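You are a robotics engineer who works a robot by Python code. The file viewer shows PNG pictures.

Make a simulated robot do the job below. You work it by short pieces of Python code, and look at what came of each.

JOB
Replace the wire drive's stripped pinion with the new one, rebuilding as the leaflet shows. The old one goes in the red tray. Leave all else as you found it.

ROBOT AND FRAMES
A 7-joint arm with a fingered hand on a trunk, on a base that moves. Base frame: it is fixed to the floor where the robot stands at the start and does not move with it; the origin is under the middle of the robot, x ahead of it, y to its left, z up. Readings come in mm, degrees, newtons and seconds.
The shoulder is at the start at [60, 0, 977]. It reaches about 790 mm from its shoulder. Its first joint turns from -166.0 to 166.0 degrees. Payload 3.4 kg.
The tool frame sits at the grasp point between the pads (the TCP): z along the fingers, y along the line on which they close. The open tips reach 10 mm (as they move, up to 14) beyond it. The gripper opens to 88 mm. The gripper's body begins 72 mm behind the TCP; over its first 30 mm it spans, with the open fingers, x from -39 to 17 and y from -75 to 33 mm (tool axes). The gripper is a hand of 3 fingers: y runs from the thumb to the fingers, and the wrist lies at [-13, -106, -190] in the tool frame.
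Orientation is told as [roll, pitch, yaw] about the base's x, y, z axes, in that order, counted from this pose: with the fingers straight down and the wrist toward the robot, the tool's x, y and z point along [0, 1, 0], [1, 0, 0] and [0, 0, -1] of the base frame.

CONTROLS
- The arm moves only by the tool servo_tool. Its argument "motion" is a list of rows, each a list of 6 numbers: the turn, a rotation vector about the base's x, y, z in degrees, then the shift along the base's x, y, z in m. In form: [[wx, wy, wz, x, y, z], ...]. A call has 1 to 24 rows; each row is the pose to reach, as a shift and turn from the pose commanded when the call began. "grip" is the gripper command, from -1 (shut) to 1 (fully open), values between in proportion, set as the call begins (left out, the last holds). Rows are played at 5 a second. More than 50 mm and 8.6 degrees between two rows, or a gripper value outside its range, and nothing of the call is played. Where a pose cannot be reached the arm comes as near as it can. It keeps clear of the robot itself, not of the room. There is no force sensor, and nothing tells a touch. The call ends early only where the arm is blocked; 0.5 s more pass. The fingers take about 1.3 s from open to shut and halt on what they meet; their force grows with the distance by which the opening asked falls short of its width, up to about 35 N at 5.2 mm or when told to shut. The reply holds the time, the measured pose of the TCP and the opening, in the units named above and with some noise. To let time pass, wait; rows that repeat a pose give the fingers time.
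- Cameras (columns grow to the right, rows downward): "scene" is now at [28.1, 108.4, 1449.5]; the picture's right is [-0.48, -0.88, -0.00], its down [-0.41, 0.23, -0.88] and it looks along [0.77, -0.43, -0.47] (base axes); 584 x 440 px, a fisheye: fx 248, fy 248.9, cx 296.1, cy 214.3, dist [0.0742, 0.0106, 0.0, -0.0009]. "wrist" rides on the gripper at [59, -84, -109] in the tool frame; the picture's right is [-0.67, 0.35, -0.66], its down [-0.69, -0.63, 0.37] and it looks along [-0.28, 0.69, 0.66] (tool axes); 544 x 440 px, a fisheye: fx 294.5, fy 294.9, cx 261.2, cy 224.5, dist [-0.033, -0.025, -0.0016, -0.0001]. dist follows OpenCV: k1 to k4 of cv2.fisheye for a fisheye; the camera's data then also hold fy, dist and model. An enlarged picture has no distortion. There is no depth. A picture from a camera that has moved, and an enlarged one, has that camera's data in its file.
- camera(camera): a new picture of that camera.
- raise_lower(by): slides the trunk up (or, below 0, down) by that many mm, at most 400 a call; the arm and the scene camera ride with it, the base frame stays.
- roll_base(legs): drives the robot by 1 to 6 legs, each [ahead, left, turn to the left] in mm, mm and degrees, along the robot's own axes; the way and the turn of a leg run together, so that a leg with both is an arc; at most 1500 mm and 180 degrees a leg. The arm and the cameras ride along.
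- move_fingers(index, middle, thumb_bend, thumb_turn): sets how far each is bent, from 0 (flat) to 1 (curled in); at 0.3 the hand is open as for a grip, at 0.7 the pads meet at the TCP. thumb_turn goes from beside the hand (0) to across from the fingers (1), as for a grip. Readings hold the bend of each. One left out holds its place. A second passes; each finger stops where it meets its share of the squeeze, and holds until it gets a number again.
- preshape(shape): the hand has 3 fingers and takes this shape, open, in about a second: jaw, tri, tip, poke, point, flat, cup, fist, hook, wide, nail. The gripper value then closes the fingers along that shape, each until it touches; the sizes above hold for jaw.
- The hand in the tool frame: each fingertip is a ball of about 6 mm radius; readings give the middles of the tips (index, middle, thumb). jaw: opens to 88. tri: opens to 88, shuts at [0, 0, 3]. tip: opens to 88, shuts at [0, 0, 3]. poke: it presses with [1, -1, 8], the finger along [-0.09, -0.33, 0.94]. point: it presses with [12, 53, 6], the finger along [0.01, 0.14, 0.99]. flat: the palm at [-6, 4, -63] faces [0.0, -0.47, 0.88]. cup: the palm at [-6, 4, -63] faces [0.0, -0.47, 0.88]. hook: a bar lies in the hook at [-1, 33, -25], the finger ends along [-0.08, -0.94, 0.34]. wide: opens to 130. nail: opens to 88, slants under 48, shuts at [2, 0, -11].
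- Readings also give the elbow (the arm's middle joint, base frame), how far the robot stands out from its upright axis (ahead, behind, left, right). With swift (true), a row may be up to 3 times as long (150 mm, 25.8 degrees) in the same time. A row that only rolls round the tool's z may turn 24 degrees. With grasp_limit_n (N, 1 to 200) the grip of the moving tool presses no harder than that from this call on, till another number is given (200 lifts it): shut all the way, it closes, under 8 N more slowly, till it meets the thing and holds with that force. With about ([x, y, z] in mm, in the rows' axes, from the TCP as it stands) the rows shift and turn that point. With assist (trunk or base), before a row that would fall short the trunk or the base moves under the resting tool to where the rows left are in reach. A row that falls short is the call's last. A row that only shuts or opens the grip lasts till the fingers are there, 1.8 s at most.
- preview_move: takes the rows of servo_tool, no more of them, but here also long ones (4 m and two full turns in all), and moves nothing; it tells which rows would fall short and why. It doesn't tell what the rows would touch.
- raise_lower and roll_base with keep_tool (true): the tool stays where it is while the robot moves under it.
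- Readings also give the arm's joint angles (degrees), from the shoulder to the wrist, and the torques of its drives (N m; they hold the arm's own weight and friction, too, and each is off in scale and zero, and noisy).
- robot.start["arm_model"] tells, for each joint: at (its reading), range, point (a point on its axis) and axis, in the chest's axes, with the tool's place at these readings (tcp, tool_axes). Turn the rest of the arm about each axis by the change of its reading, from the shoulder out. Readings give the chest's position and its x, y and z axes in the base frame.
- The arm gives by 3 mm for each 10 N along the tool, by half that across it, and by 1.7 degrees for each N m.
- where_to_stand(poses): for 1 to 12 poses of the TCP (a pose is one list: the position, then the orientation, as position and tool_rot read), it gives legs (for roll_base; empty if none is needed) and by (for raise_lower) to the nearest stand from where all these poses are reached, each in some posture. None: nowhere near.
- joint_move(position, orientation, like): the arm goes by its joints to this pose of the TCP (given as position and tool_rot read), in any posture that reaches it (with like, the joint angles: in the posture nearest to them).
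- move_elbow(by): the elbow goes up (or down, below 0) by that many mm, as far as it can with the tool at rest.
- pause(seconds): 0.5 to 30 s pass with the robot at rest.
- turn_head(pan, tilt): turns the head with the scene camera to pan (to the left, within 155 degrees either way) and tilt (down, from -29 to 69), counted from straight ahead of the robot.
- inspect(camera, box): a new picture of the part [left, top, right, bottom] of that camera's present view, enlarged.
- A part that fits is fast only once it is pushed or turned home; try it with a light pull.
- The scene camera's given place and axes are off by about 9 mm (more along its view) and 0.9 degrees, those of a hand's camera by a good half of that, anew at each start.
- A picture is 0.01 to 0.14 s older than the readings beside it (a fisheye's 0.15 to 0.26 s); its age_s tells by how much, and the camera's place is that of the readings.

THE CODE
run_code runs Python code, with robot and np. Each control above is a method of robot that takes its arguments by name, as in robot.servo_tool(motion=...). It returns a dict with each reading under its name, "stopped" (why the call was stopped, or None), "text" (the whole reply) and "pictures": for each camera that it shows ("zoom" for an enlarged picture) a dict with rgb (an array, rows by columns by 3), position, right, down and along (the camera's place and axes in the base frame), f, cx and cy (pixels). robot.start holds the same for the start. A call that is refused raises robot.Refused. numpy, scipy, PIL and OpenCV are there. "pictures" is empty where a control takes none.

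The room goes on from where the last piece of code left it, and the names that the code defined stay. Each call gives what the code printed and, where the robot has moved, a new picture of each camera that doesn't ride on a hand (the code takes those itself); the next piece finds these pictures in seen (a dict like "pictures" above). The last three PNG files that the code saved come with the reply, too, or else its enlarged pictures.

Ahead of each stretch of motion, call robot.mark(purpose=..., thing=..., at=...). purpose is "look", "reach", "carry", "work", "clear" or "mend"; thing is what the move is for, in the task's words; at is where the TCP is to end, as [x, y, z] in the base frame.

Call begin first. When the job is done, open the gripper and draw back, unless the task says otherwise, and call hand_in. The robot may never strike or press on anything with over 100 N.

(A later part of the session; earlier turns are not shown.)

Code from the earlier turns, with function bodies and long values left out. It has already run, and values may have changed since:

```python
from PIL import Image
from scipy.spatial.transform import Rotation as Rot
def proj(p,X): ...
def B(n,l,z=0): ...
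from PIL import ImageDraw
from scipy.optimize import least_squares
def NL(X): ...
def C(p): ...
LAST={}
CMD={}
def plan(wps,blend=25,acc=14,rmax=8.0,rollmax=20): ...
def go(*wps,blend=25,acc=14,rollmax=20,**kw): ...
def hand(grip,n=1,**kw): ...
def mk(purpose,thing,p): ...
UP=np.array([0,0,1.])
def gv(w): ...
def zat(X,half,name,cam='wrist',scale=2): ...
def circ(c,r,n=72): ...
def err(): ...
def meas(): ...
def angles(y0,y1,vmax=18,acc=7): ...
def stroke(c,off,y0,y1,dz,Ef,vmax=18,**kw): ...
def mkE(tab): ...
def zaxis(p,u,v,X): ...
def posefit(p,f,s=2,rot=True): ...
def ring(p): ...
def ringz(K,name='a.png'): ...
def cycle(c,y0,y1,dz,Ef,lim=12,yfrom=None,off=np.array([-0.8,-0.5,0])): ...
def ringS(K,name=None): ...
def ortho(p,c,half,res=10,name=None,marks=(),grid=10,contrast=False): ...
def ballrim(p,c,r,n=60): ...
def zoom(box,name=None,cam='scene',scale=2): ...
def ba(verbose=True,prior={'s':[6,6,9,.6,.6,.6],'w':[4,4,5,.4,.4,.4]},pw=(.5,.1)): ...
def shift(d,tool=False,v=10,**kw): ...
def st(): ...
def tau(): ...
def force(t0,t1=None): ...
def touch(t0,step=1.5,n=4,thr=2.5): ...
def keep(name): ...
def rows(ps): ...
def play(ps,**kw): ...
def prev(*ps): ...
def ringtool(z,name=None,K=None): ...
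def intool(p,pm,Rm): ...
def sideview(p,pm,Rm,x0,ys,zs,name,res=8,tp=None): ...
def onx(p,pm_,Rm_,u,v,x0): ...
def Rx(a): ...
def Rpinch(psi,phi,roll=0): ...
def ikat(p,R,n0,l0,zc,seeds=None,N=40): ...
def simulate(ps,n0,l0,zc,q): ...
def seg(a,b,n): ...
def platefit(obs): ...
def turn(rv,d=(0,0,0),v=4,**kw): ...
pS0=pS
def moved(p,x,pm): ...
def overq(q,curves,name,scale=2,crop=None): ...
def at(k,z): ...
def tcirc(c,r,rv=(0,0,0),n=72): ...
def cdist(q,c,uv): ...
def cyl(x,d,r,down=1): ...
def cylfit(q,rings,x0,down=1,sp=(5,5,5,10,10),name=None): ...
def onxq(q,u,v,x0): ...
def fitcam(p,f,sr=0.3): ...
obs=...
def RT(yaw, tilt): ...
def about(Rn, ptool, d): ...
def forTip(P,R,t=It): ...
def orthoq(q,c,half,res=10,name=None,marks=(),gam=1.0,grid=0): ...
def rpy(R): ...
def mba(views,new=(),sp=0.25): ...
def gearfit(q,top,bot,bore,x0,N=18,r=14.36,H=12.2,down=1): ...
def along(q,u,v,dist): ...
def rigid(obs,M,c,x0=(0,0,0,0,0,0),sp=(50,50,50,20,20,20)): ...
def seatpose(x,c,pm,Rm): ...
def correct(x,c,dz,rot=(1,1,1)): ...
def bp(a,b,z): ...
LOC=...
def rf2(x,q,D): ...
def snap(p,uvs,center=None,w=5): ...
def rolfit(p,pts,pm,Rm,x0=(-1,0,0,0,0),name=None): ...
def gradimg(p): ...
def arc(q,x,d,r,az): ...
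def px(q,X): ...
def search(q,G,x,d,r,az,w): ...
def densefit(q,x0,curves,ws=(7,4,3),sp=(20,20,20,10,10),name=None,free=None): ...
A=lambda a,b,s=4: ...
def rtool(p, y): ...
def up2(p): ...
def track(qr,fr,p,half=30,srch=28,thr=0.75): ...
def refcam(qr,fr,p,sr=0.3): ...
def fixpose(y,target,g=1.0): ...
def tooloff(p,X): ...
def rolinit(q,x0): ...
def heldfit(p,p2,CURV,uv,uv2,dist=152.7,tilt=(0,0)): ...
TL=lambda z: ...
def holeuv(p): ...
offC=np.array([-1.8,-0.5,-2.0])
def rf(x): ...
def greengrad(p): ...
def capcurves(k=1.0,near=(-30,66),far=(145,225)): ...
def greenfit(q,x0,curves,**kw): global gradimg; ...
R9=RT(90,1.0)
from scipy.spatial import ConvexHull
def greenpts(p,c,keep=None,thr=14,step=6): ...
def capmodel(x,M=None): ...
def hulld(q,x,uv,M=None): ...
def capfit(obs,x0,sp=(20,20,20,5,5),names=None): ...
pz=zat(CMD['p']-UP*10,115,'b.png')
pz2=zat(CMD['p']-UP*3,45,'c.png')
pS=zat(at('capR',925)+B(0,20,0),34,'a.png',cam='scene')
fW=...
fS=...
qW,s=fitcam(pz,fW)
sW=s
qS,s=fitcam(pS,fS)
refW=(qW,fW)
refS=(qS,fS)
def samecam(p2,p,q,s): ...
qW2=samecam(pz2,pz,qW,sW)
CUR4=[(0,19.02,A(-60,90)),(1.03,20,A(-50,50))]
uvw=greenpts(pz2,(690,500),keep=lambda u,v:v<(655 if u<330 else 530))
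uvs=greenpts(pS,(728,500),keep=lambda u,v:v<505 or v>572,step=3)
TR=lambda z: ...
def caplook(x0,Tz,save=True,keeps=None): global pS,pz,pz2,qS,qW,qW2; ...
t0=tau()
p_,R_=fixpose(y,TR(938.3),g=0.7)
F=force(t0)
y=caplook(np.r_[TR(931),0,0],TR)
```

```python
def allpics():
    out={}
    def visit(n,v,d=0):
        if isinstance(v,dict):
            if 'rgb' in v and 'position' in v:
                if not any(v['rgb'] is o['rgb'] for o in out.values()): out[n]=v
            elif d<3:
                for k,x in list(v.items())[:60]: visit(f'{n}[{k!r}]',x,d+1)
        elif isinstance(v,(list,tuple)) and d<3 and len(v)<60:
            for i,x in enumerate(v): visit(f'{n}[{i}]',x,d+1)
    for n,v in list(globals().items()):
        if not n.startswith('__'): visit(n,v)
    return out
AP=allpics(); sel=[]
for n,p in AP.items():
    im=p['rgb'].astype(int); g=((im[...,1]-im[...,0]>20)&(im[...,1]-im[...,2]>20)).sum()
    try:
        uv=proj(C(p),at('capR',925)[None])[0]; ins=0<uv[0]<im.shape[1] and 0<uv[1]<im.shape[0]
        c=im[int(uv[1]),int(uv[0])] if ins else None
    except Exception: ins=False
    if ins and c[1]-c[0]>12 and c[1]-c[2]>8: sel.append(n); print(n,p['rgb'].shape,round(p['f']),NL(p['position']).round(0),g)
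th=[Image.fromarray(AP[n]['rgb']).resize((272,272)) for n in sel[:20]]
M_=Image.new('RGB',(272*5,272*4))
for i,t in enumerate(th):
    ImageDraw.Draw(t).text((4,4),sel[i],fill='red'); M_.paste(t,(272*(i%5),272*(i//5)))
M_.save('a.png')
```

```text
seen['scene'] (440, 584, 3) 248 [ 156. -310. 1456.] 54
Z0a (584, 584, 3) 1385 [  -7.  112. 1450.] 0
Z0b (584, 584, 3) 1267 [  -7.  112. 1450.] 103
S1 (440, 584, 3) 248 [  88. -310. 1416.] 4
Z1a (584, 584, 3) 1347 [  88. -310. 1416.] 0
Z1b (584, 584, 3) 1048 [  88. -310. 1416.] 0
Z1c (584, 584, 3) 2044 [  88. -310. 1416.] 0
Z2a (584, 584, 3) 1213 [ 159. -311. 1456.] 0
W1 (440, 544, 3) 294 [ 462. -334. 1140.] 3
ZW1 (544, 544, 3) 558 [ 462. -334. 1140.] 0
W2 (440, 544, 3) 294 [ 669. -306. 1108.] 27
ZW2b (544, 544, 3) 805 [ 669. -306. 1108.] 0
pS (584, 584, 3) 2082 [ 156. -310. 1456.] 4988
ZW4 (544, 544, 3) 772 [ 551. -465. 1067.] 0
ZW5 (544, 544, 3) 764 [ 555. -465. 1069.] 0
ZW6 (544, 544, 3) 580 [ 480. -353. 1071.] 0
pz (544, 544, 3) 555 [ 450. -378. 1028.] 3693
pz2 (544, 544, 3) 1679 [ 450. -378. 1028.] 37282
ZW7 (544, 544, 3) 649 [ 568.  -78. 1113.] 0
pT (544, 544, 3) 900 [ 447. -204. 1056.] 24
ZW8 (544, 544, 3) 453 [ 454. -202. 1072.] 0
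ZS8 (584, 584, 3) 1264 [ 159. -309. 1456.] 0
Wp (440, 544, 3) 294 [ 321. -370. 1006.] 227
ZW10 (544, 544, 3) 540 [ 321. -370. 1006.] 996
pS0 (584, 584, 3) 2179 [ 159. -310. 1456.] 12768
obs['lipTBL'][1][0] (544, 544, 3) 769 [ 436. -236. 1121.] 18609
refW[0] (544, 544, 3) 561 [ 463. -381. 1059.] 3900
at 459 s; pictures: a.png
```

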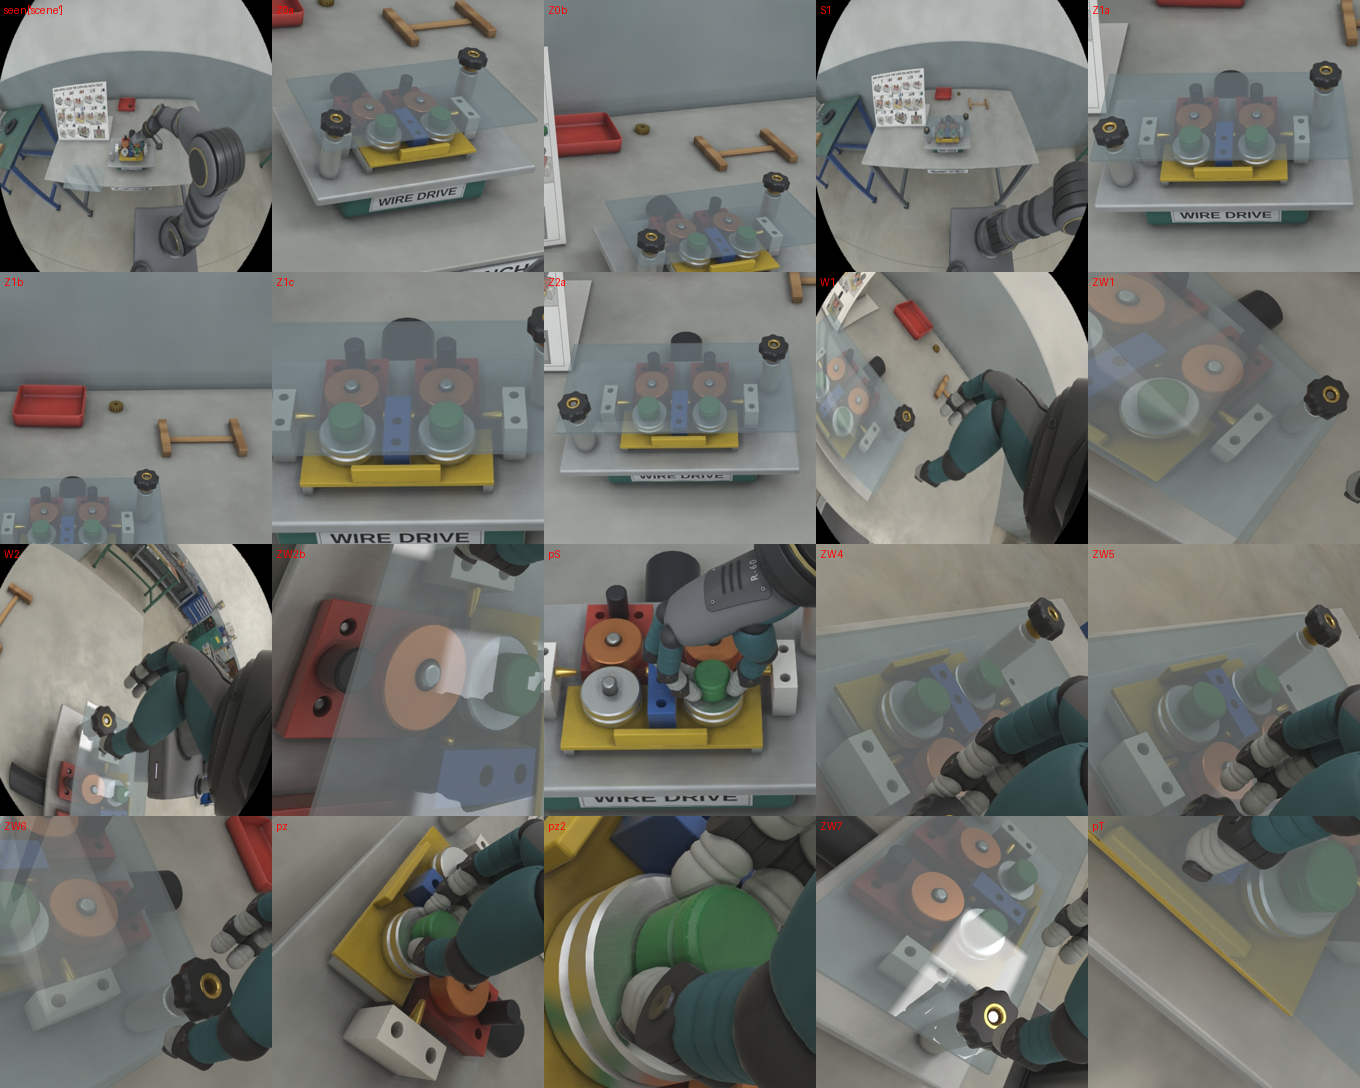

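```python
def capz(p,Tz,ref=None,thr=24,name=None,side=False):
    q,_=refcam(*(ref or refS),p); cs=px(q,Tz(927)[None])[0]
    uv=greenpts(p,cs,step=2,thr=thr); v0=uv[:,1].min(); sc=np.ptp(px(q,circ(Tz(929),12))[:,0])
    top=uv[uv[:,1]<v0+0.36*sc]
    x=capfit([(q,top,1)],np.r_[Tz(929.5),0,0],sp=(.01,.01,10,.01,.01),names=[name] if name else None)
    return x[2]
TLc=lambda z:B(518.7,-223.9,z)
def capz(p,Tz,ref=None,thr=24,name=None):
    q,_=refcam(*(ref or refS),p); cs=px(q,Tz(927)[None])[0]
    uv=greenpts(p,cs,step=2,thr=thr); v0=uv[:,1].min(); sc=np.ptp(px(q,circ(Tz(929),12))[:,0]); top=uv[uv[:,1]<v0+0.36*sc]
    s=least_squares(lambda z:hulld(q,np.r_[Tz(929.5+z[0])+B(0,z[1],0),0,0],top),[0,0],loss='soft_l1')
    if name:
        im=Image.fromarray(up2(q)); d=ImageDraw.Draw(im); P=px(q,capmodel(np.r_[Tz(929.5+s.x[0])+B(0,s.x[1],0),0,0])); H=ConvexHull(P); d.line([tuple(a) for a in P[np.r_[H.vertices,H.vertices[0]]]],fill='red'); im.save(name)
    print('cap top z %.2f  dl %.2f rms %.2f'%(929.5+s.x[0],s.x[1],np.sqrt(np.mean(s.fun**2)))); return 929.5+s.x[0]
capz(pS0,TR,name='a.png'); capz(pS0,TLc); capz(pS,TR,name='b.png')
po=obs['lipTBL'][1][0]; Image.fromarray(up2(po)).save('c.png')
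```

```text
cam [3.26, -0.73, -1.63, 0.25, 0.18, -0.06] ['pL', 'rLL', 'b1', 'b2', 'yFL', 'yFR', 'yBL', 'yBR'] rms 1.48
cap top z 929.89  dl -0.14 rms 0.26
cam [3.26, -0.73, -1.63, 0.25, 0.18, -0.06] ['pL', 'rLL', 'b1', 'b2', 'yFL', 'yFR', 'yBL', 'yBR'] rms 1.48
cap top z 930.05  dl 0.19 rms 0.25
cam [0.61, 0.15, -1.16, -0.07, 0.02, -0.14] ['wR1', 'wR2', 'pL', 'shL', 'rLL', 'b1', 'yFL', 'yFR', 'yBL', 'yBR'] rms 1.78
cap top z 930.17  dl 0.51 rms 0.94
at 459 s; pictures: a.png, b.png, c.png
```

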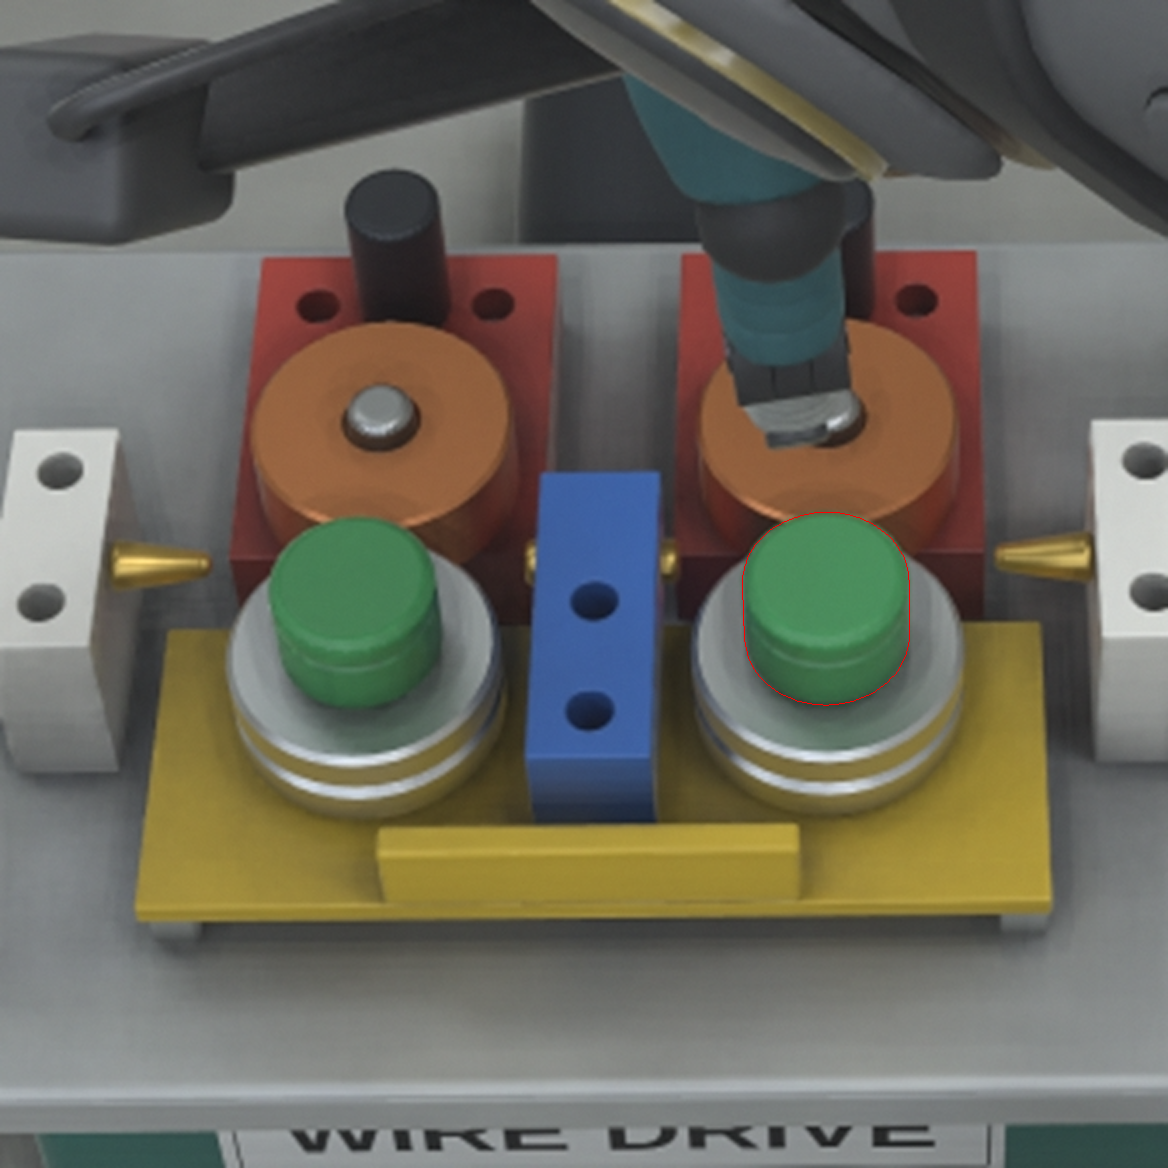

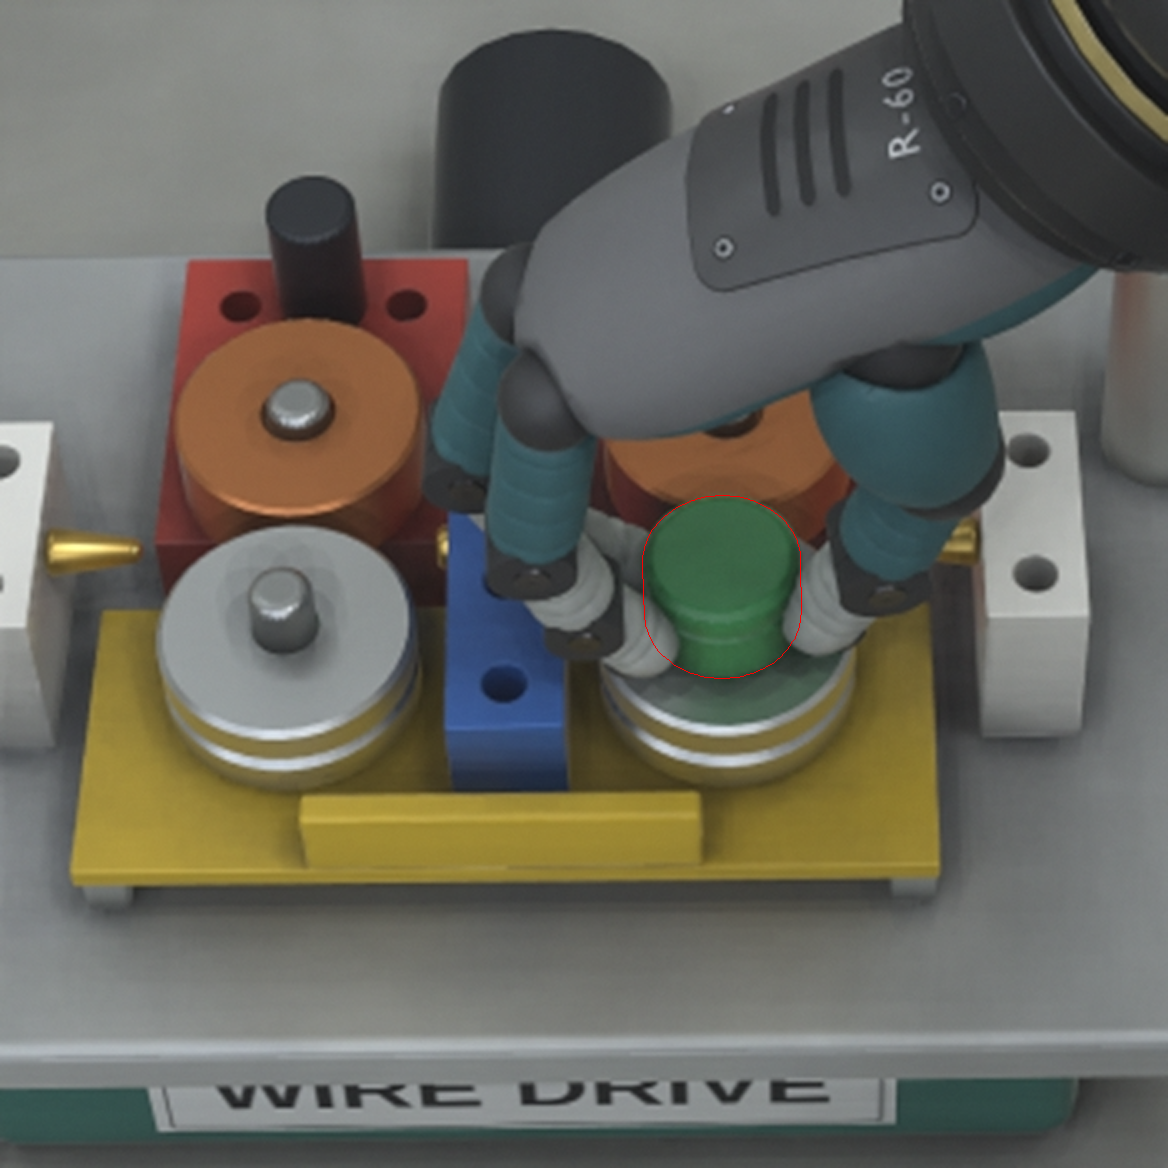

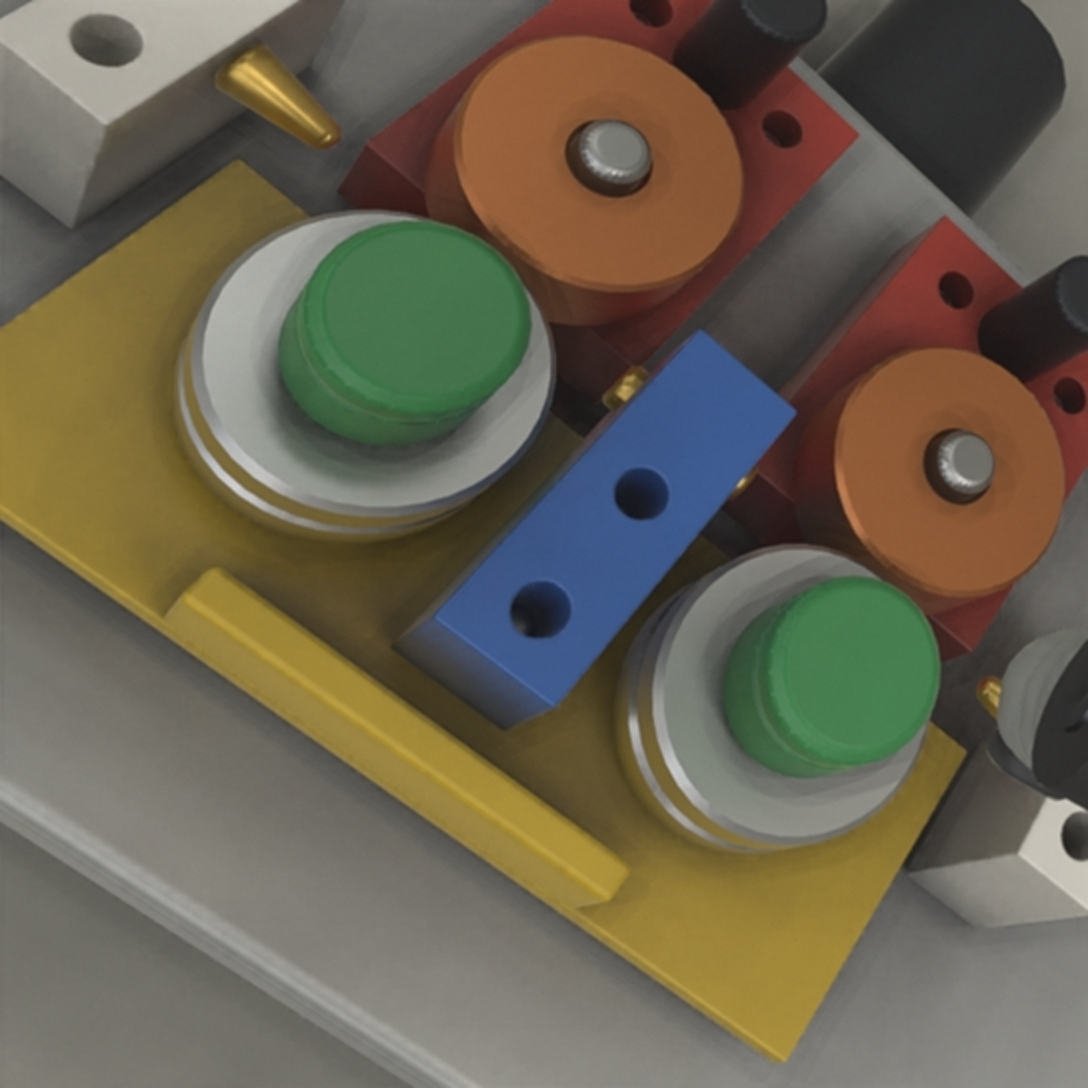

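```python
touch(t0,step=1.7,n=2,thr=17)
pS=zat(TR(925)+B(0,20,0),34,'a.png',cam='scene'); capz(pS,TR)
zc=CMD['p'][2]; print(zc)
```

```text
z 927.2 NL [ 515.1 -290.4] err [0.  1.4 6.6] F [-1.  -1.9  9.6] 18.5
   z 924.4 NL [ 515.1 -292.1] err [-0.  -0.3  5.5] F [ 1.5  0.7 11.2] 18.5
cam [0.32, 0.02, -1.07, -0.05, 0.0, -0.13] ['wR1', 'wR2', 'pL', 'shL', 'rLL', 'b1', 'yFL', 'yFR', 'yBL', 'yBR'] rms 3.18
cap top z 929.50  dl 0.04 rms 0.92
918.9168351222752
at 460 s; pictures: scene, a.png
```

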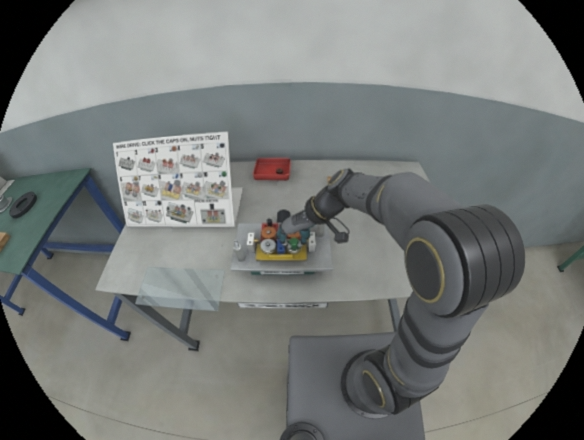

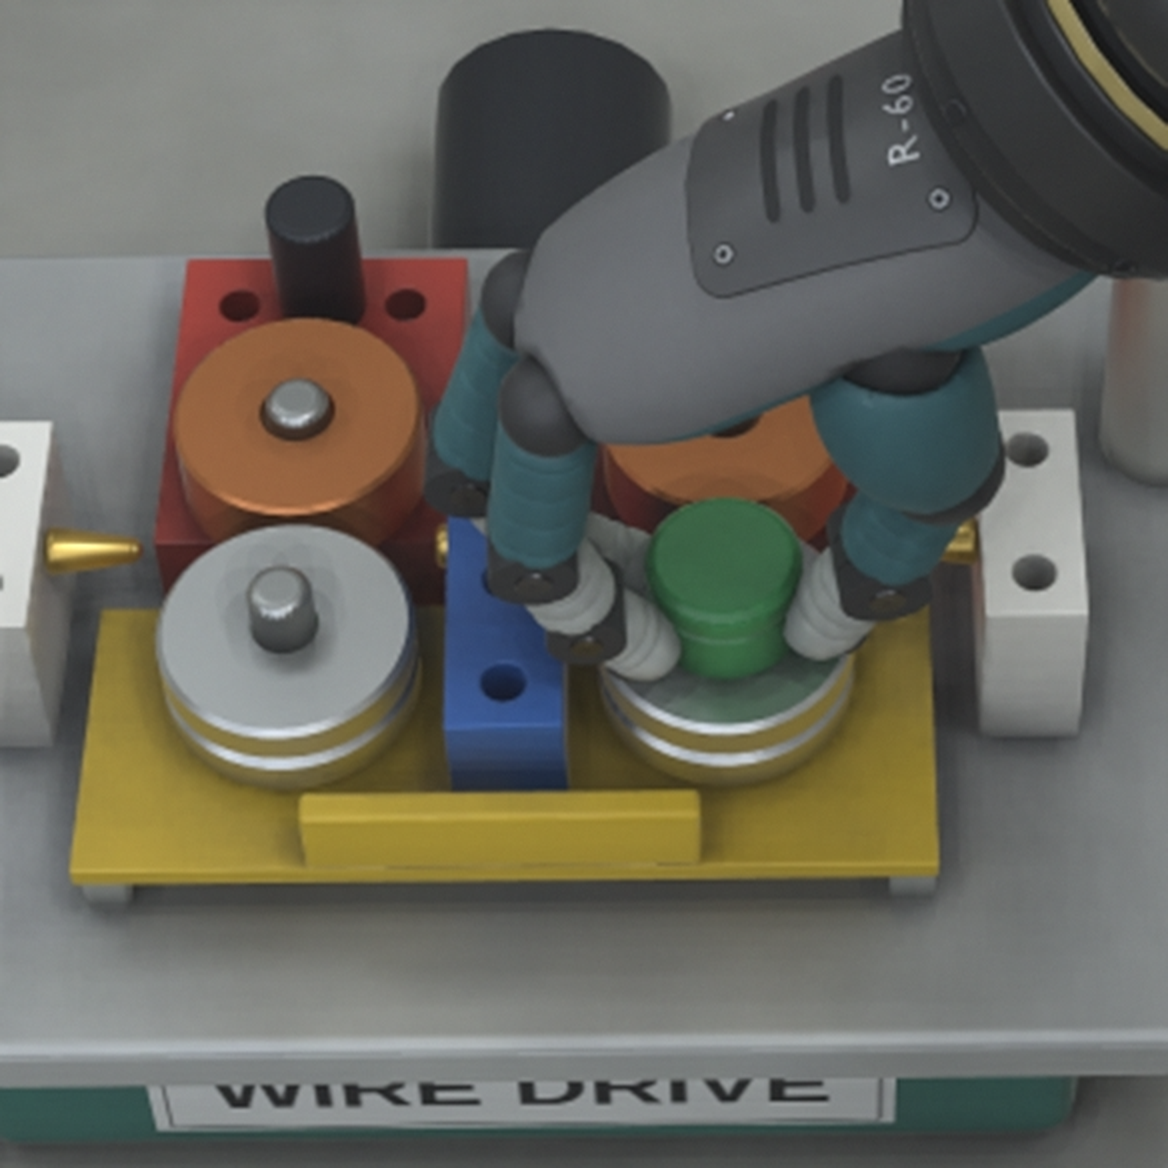

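```python
shift((0,0,5.8),v=4); print(force(t0),NL(LAST['position']),LAST['width'])
hand(gv(15),n=2,grasp_limit_n=1); print(force(t0),NL(LAST['position']),LAST['width'])
shift((0,0,4.5),v=1.5); print(force(t0),NL(LAST['position']),LAST['width']); st()
pS=zat(TR(925)+B(0,20,0),34,'a.png',cam='scene'); capz(pS,TR)
pz2=zat(CMD['p']-UP*3,45,'c.png')
```

```text
[ 2.2 -0.7  1. ] [ 514.7 -292.   924.8] 19.0
[ 1.6 -0.8  2.2] [ 514.7 -291.5  924.8] 20.3
[ 1.2  0.7 -1.8] [ 515.  -291.8  929.1] 18.4
t 463.2 stop None NL [514.96, -291.76, 929.1] rot [-3.0, -1.2, 71.7] err [-0.16, 0.05, -0.12] w 18.4 q [-21.6, 6.7, -10.1, 119.2, 49.1, 54.4, -109.6] chest z 1016.6
   tips [[4.3, 15.3, 3.0], [-8.2, 15.9, 3.8], [0.8, -17.0, 3.4]] tau [0.28, -6.6, 0.01, -4.54, 0.47, 0.34, 0.14]
cam [0.39, 0.08, -1.07, -0.08, -0.02, -0.14] ['wR1', 'wR2', 'pL', 'shL', 'rLL', 'b1', 'yFL', 'yFR', 'yBL', 'yBR'] rms 1.06
cap top z 929.45  dl 0.08 rms 0.79
at 463 s; pictures: scene, a.png, c.png
```

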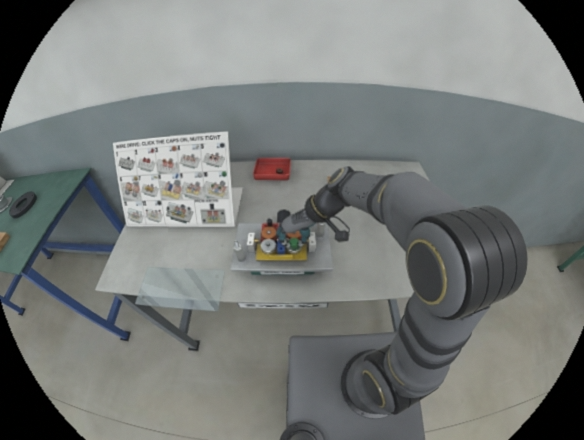

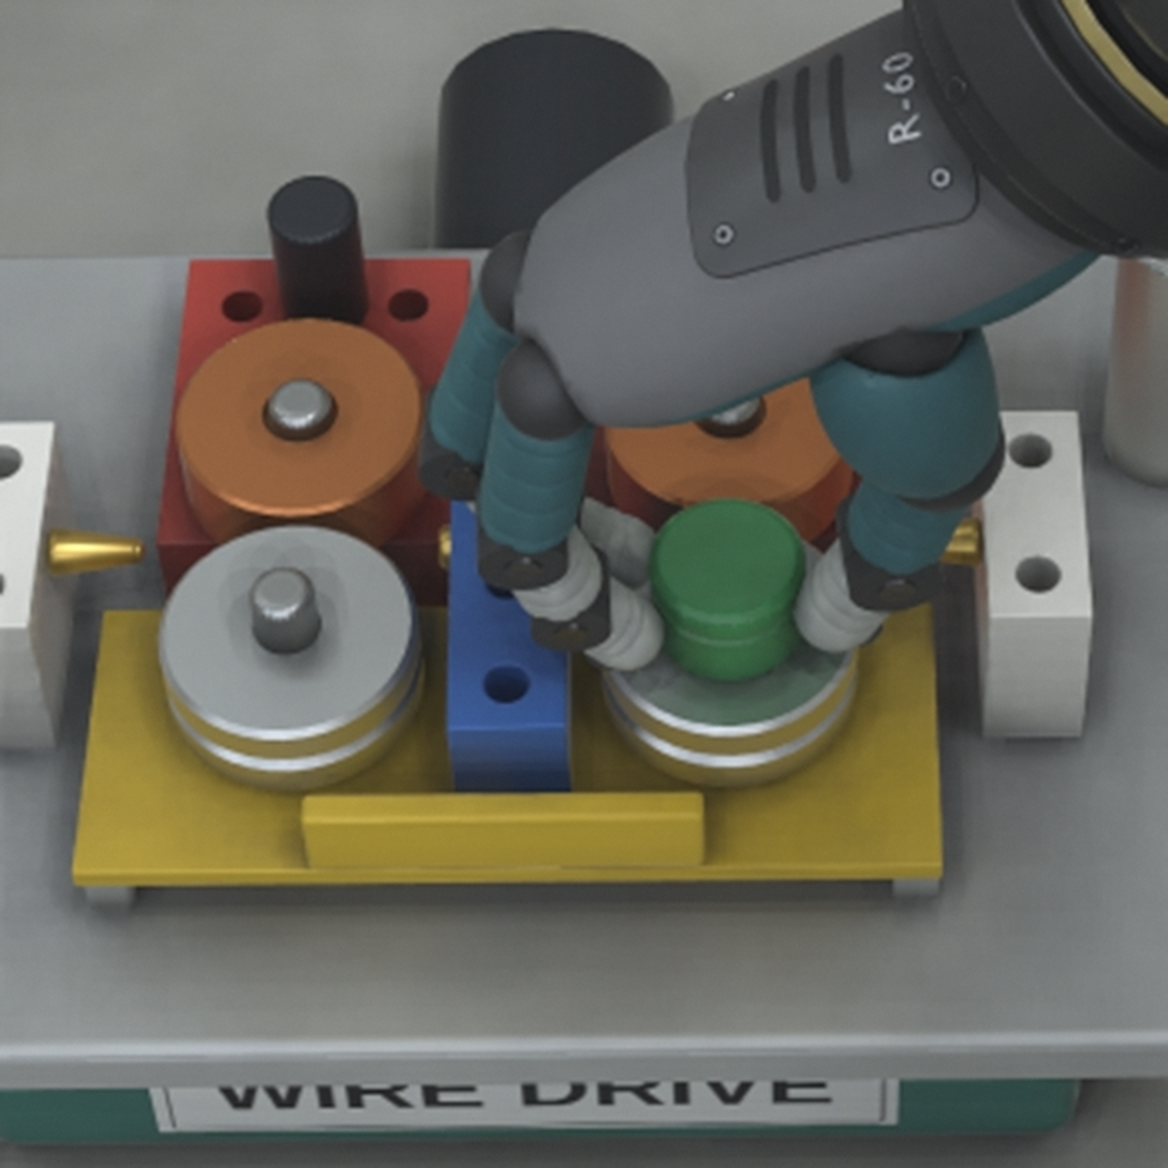

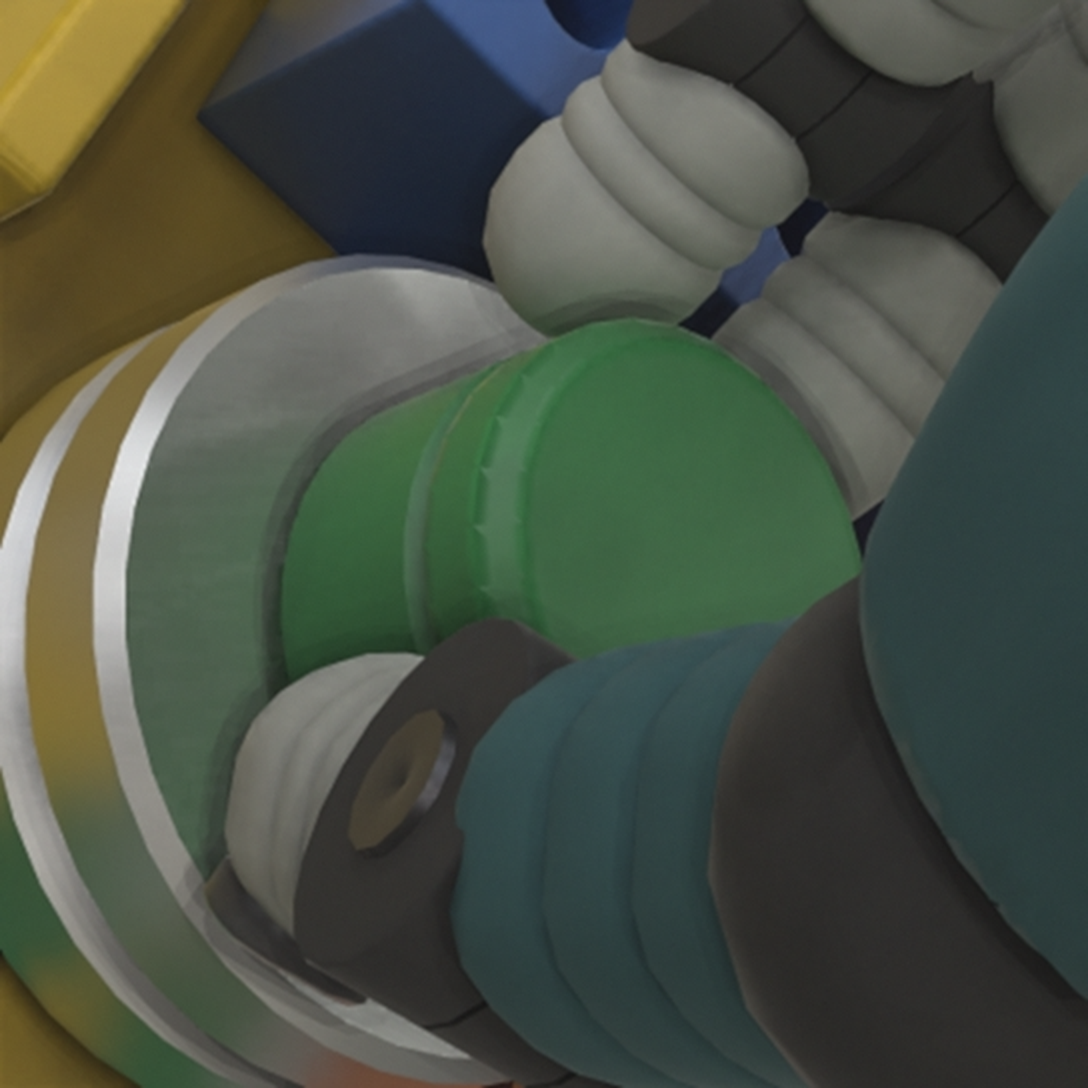

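```python
tgt=LOC['capL']+UP*24-R9@offC
W=[(CMD['p']+UP*58,CMD['R'],35),(B(545,-420,992),R9,45),(tgt+UP*60+B(-10,30,0),R9,45),(tgt,R9,22)]
ps=plan(W,blend=40); print(len(ps)); prev(*ps[:24],(tgt-UP*25,R9))
print([NL(p).round(0).tolist() for p,_ in ps])
```

```text
16
every row is in reach
[[515.0, -292.0, 941.0], [515.0, -292.0, 965.0], [519.0, -307.0, 986.0], [528.0, -346.0, 989.0], [538.0, -388.0, 991.0], [548.0, -429.0, 987.0], [561.0, -469.0, 976.0], [573.0, -508.0, 964.0], [586.0, -548.0, 951.0], [598.0, -587.0, 938.0], [610.0, -625.0, 926.0], [618.0, -650.0, 913.0], [623.0, -664.0, 900.0], [626.0, -674.0, 882.0], [629.0, -683.0, 864.0], [630.0, -688.0, 856.0]]
at 463 s; pictures: scene
```

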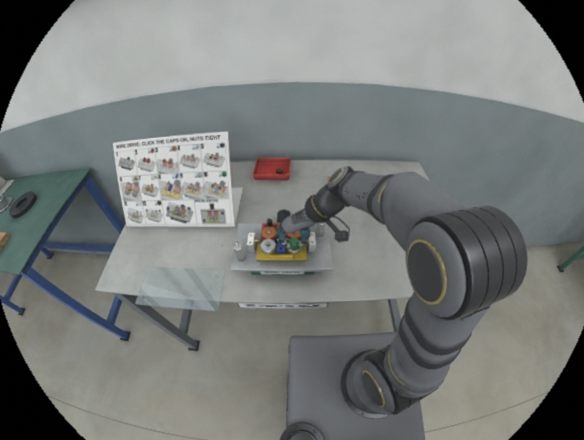

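```python
mk('clear','right green cap',CMD['p']+UP*50)
hand(gv(28),grasp_limit_n=12)
mk('reach','left green cap',LOC['capL'])
play(ps,grip=gv(37)); st()
pz=zat(LOC['capL']-UP*4,45,'b.png'); q=C(pz)
c=px(q,LOC['capL'][None])[0]; uvw=greenpts(pz,c)
v0=uvw[:,1].min(); uvw=uvw[(uvw[:,1]<v0+330)|(uvw[:,0]<uvw[:,0].min()+120)]
y=capfit([(q,uvw,1)],np.r_[LOC['capL'],0,0],sp=(5,5,5,.05,.05),names=['b.png']); to=tooloff(pz,y[:3]); print(to)
pS=zat(TR(925)+B(0,20,0),34,'a.png',cam='scene'); capz(pS,TR,name='a.png')
```

```text
t 468.0 stop None NL [630.36, -688.18, 856.4] rot [0.1, -1.1, 71.7] err [-0.07, -0.54, 0.89] w 35.7 q [27.4, 67.6, -23.1, 38.5, 49.7, 102.8, -132.4] chest z 1015.5
   tips [[4.5, 24.7, 3.1], [-8.3, 23.9, 2.7], [0.2, -25.0, 3.6]] tau [0.65, -12.2, -0.84, -4.16, 0.3, 0.28, 0.04]
cap top NL [633.42, -687.0, 832.57] tilt [-0.03, -0.18] sd [0.04, 0.04, 0.07, 0.08, 0.14] med [0.49]
[-3.3  0.8 24.4]
cam [0.48, 0.11, -0.8, -0.12, 0.04, -0.22] ['wR1', 'wR2', 'pL', 'pR', 'shL', 'rLL', 'b1', 'b2', 'yFL', 'yFR', 'yBL', 'yBR'] rms 0.46
cap top z 929.42  dl 0.07 rms 0.21
at 468 s; pictures: scene, b.png, a.png
```

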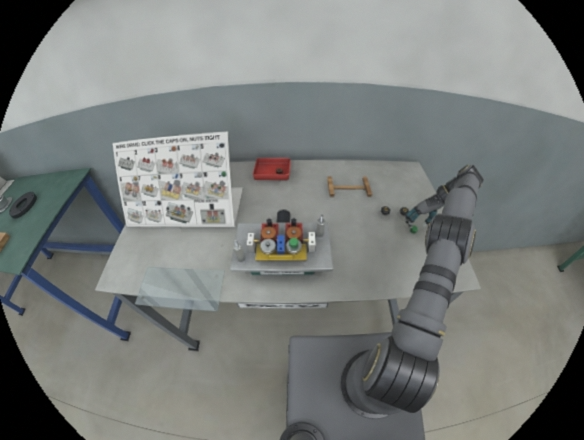

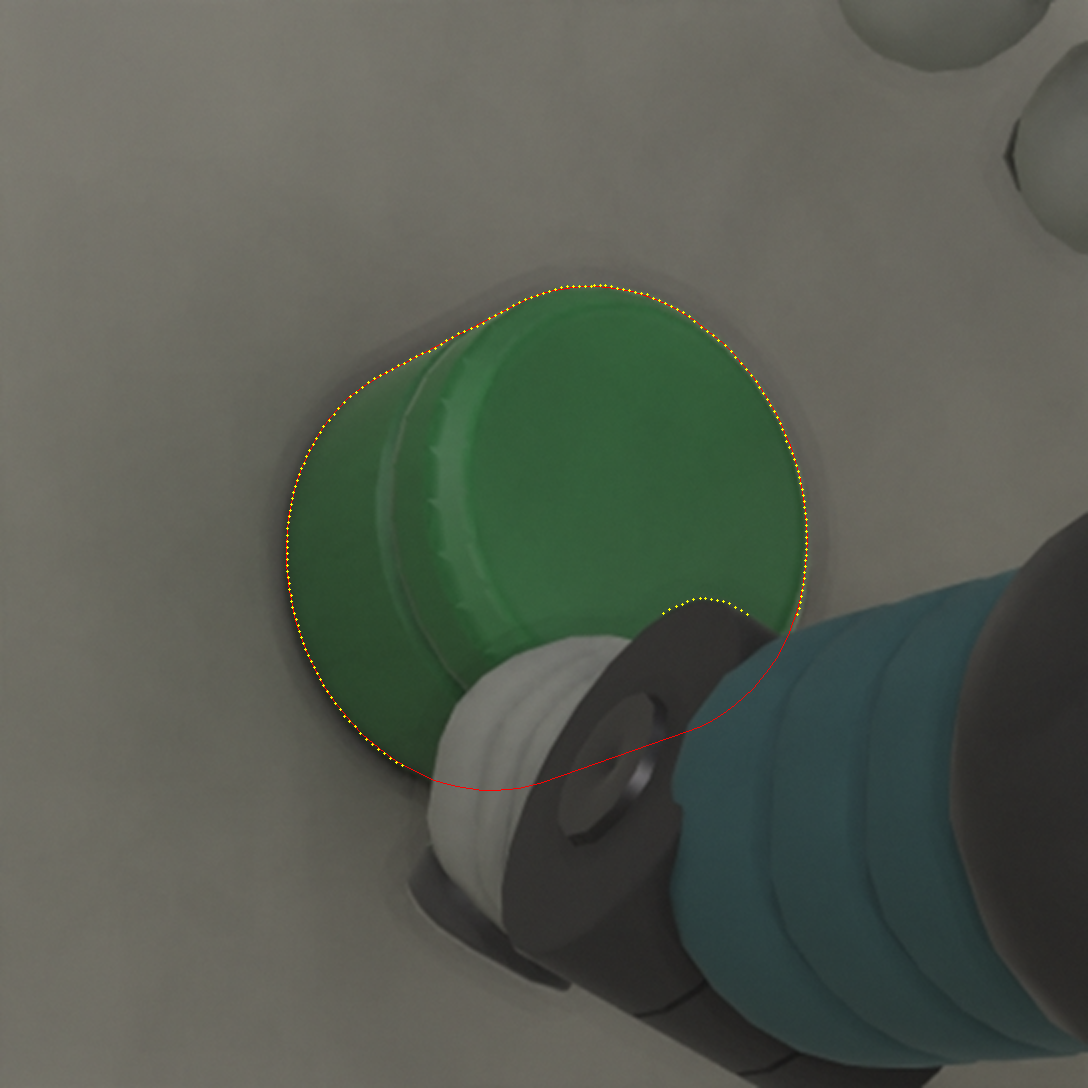

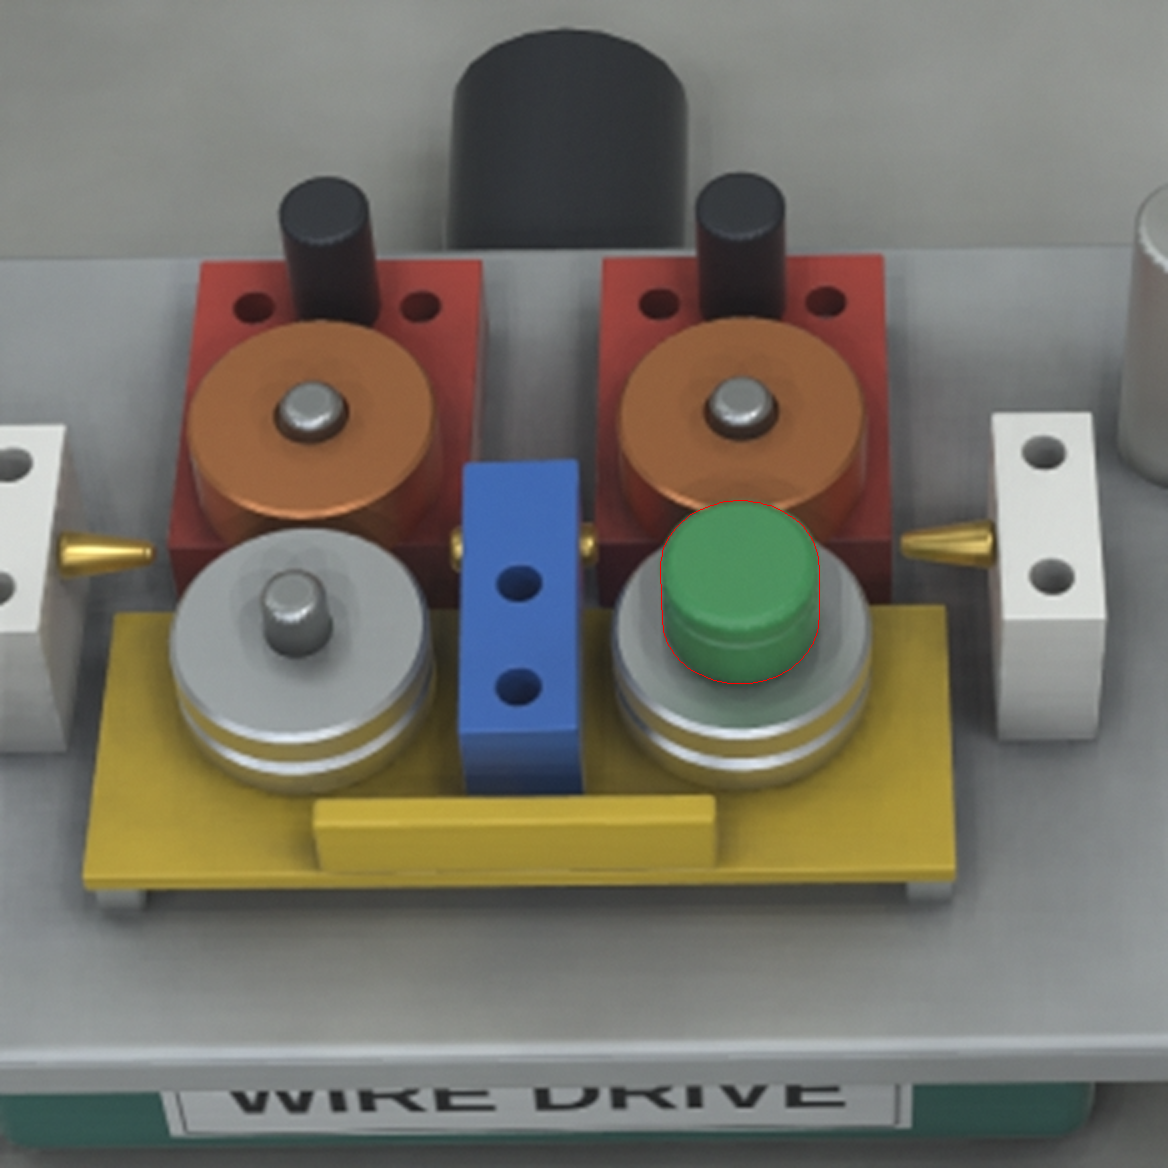

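```python
shift(to-np.array([-2.2,0.5,-2.0]),tool=True,v=10)
t0=tau(); hand(gv(15),grasp_limit_n=12); st(); print(force(t0))
pz0=zat(CMD['p']-UP*3,45,'a.png'); q0_=C(pz0)
def wkeep(uvw):
    c0=uvw[uvw[:,1].argmin()]; umin=uvw[:,0].min()
    return uvw[(uvw[:,1]<c0[1]+205)|((uvw[:,0]<umin+60)&(uvw[:,1]<c0[1]+325))]
Xi=np.array(pz0['position'])+meas()[1]@(np.array([-2.2,0.5,-2.0])-np.array([59,-84,-109.]))
uvw=wkeep(greenpts(pz0,px(q0_,Xi[None])[0]))
y0=capfit([(q0_,uvw,1)],np.r_[Xi,0,0],sp=(5,5,5,.05,.05),names=['a.png']); print(tooloff(pz0,y0[:3]))
assert 16<LAST['width']<22
PTOP=np.array([-3.0,0.6,-3.3])
tgt=TLc(922.6+15+8)-R9@PTOP
W=[(CMD['p']+UP*25,R9,16),(CMD['p']+UP*75+B(-8,20,0),R9,35),(B(540,-470,990),R9,45),(B(520,-270,990),R9,42),(tgt+UP*15,R9,20),(tgt,R9,10)]
ps=plan(W,blend=40); prev(*ps[:24]); print(len(ps))
mk('carry','left green cap',at('capL',928))
play(ps); st()
pz=zat(CMD['p']-UP*10,115,'b.png'); pz2=zat(CMD['p']-UP*3,45,'c.png')
pS=zat(TLc(925)+B(0,-20,0),34,'a.png',cam='scene')
```

```text
t 470.6 stop None NL [630.05, -685.33, 830.5] rot [0.1, -1.1, 71.7] err [-1.49, 1.53, 1.36] w 19.3 q [27.2, 69.7, -22.4, 39.7, 49.4, 99.9, -134.0] chest z 1015.5
   tips [[4.9, 13.9, 3.3], [-10.2, 14.9, 2.9], [1.0, -17.0, 1.8]] tau [0.43, -12.63, -1.05, -4.25, 0.3, 0.35, 0.09]
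[-0.2  0.1 -0.9]
cap top NL [633.54, -685.33, 834.51] tilt [-0.01, -0.44] sd [0.08, 0.09, 0.13, 0.05, 0.14] med [0.44]
[-3.1  1.  -3.4]
every row is in reach
19
t 474.9 stop None NL [515.37, -224.22, 940.8] rot [0.1, -1.0, 71.7] err [-0.33, 0.22, -1.49] w 17.3 q [-29.7, 11.4, -8.2, 110.7, 48.0, 53.3, -96.8] chest z 1017.4
   tips [[4.5, 13.5, 2.5], [-8.7, 14.5, 2.7], [0.0, -15.5, 2.3]] tau [0.72, -6.39, -0.04, -4.5, 0.52, 0.02, 0.04]
at 475 s; pictures: scene, b.png, c.png, a.png
```

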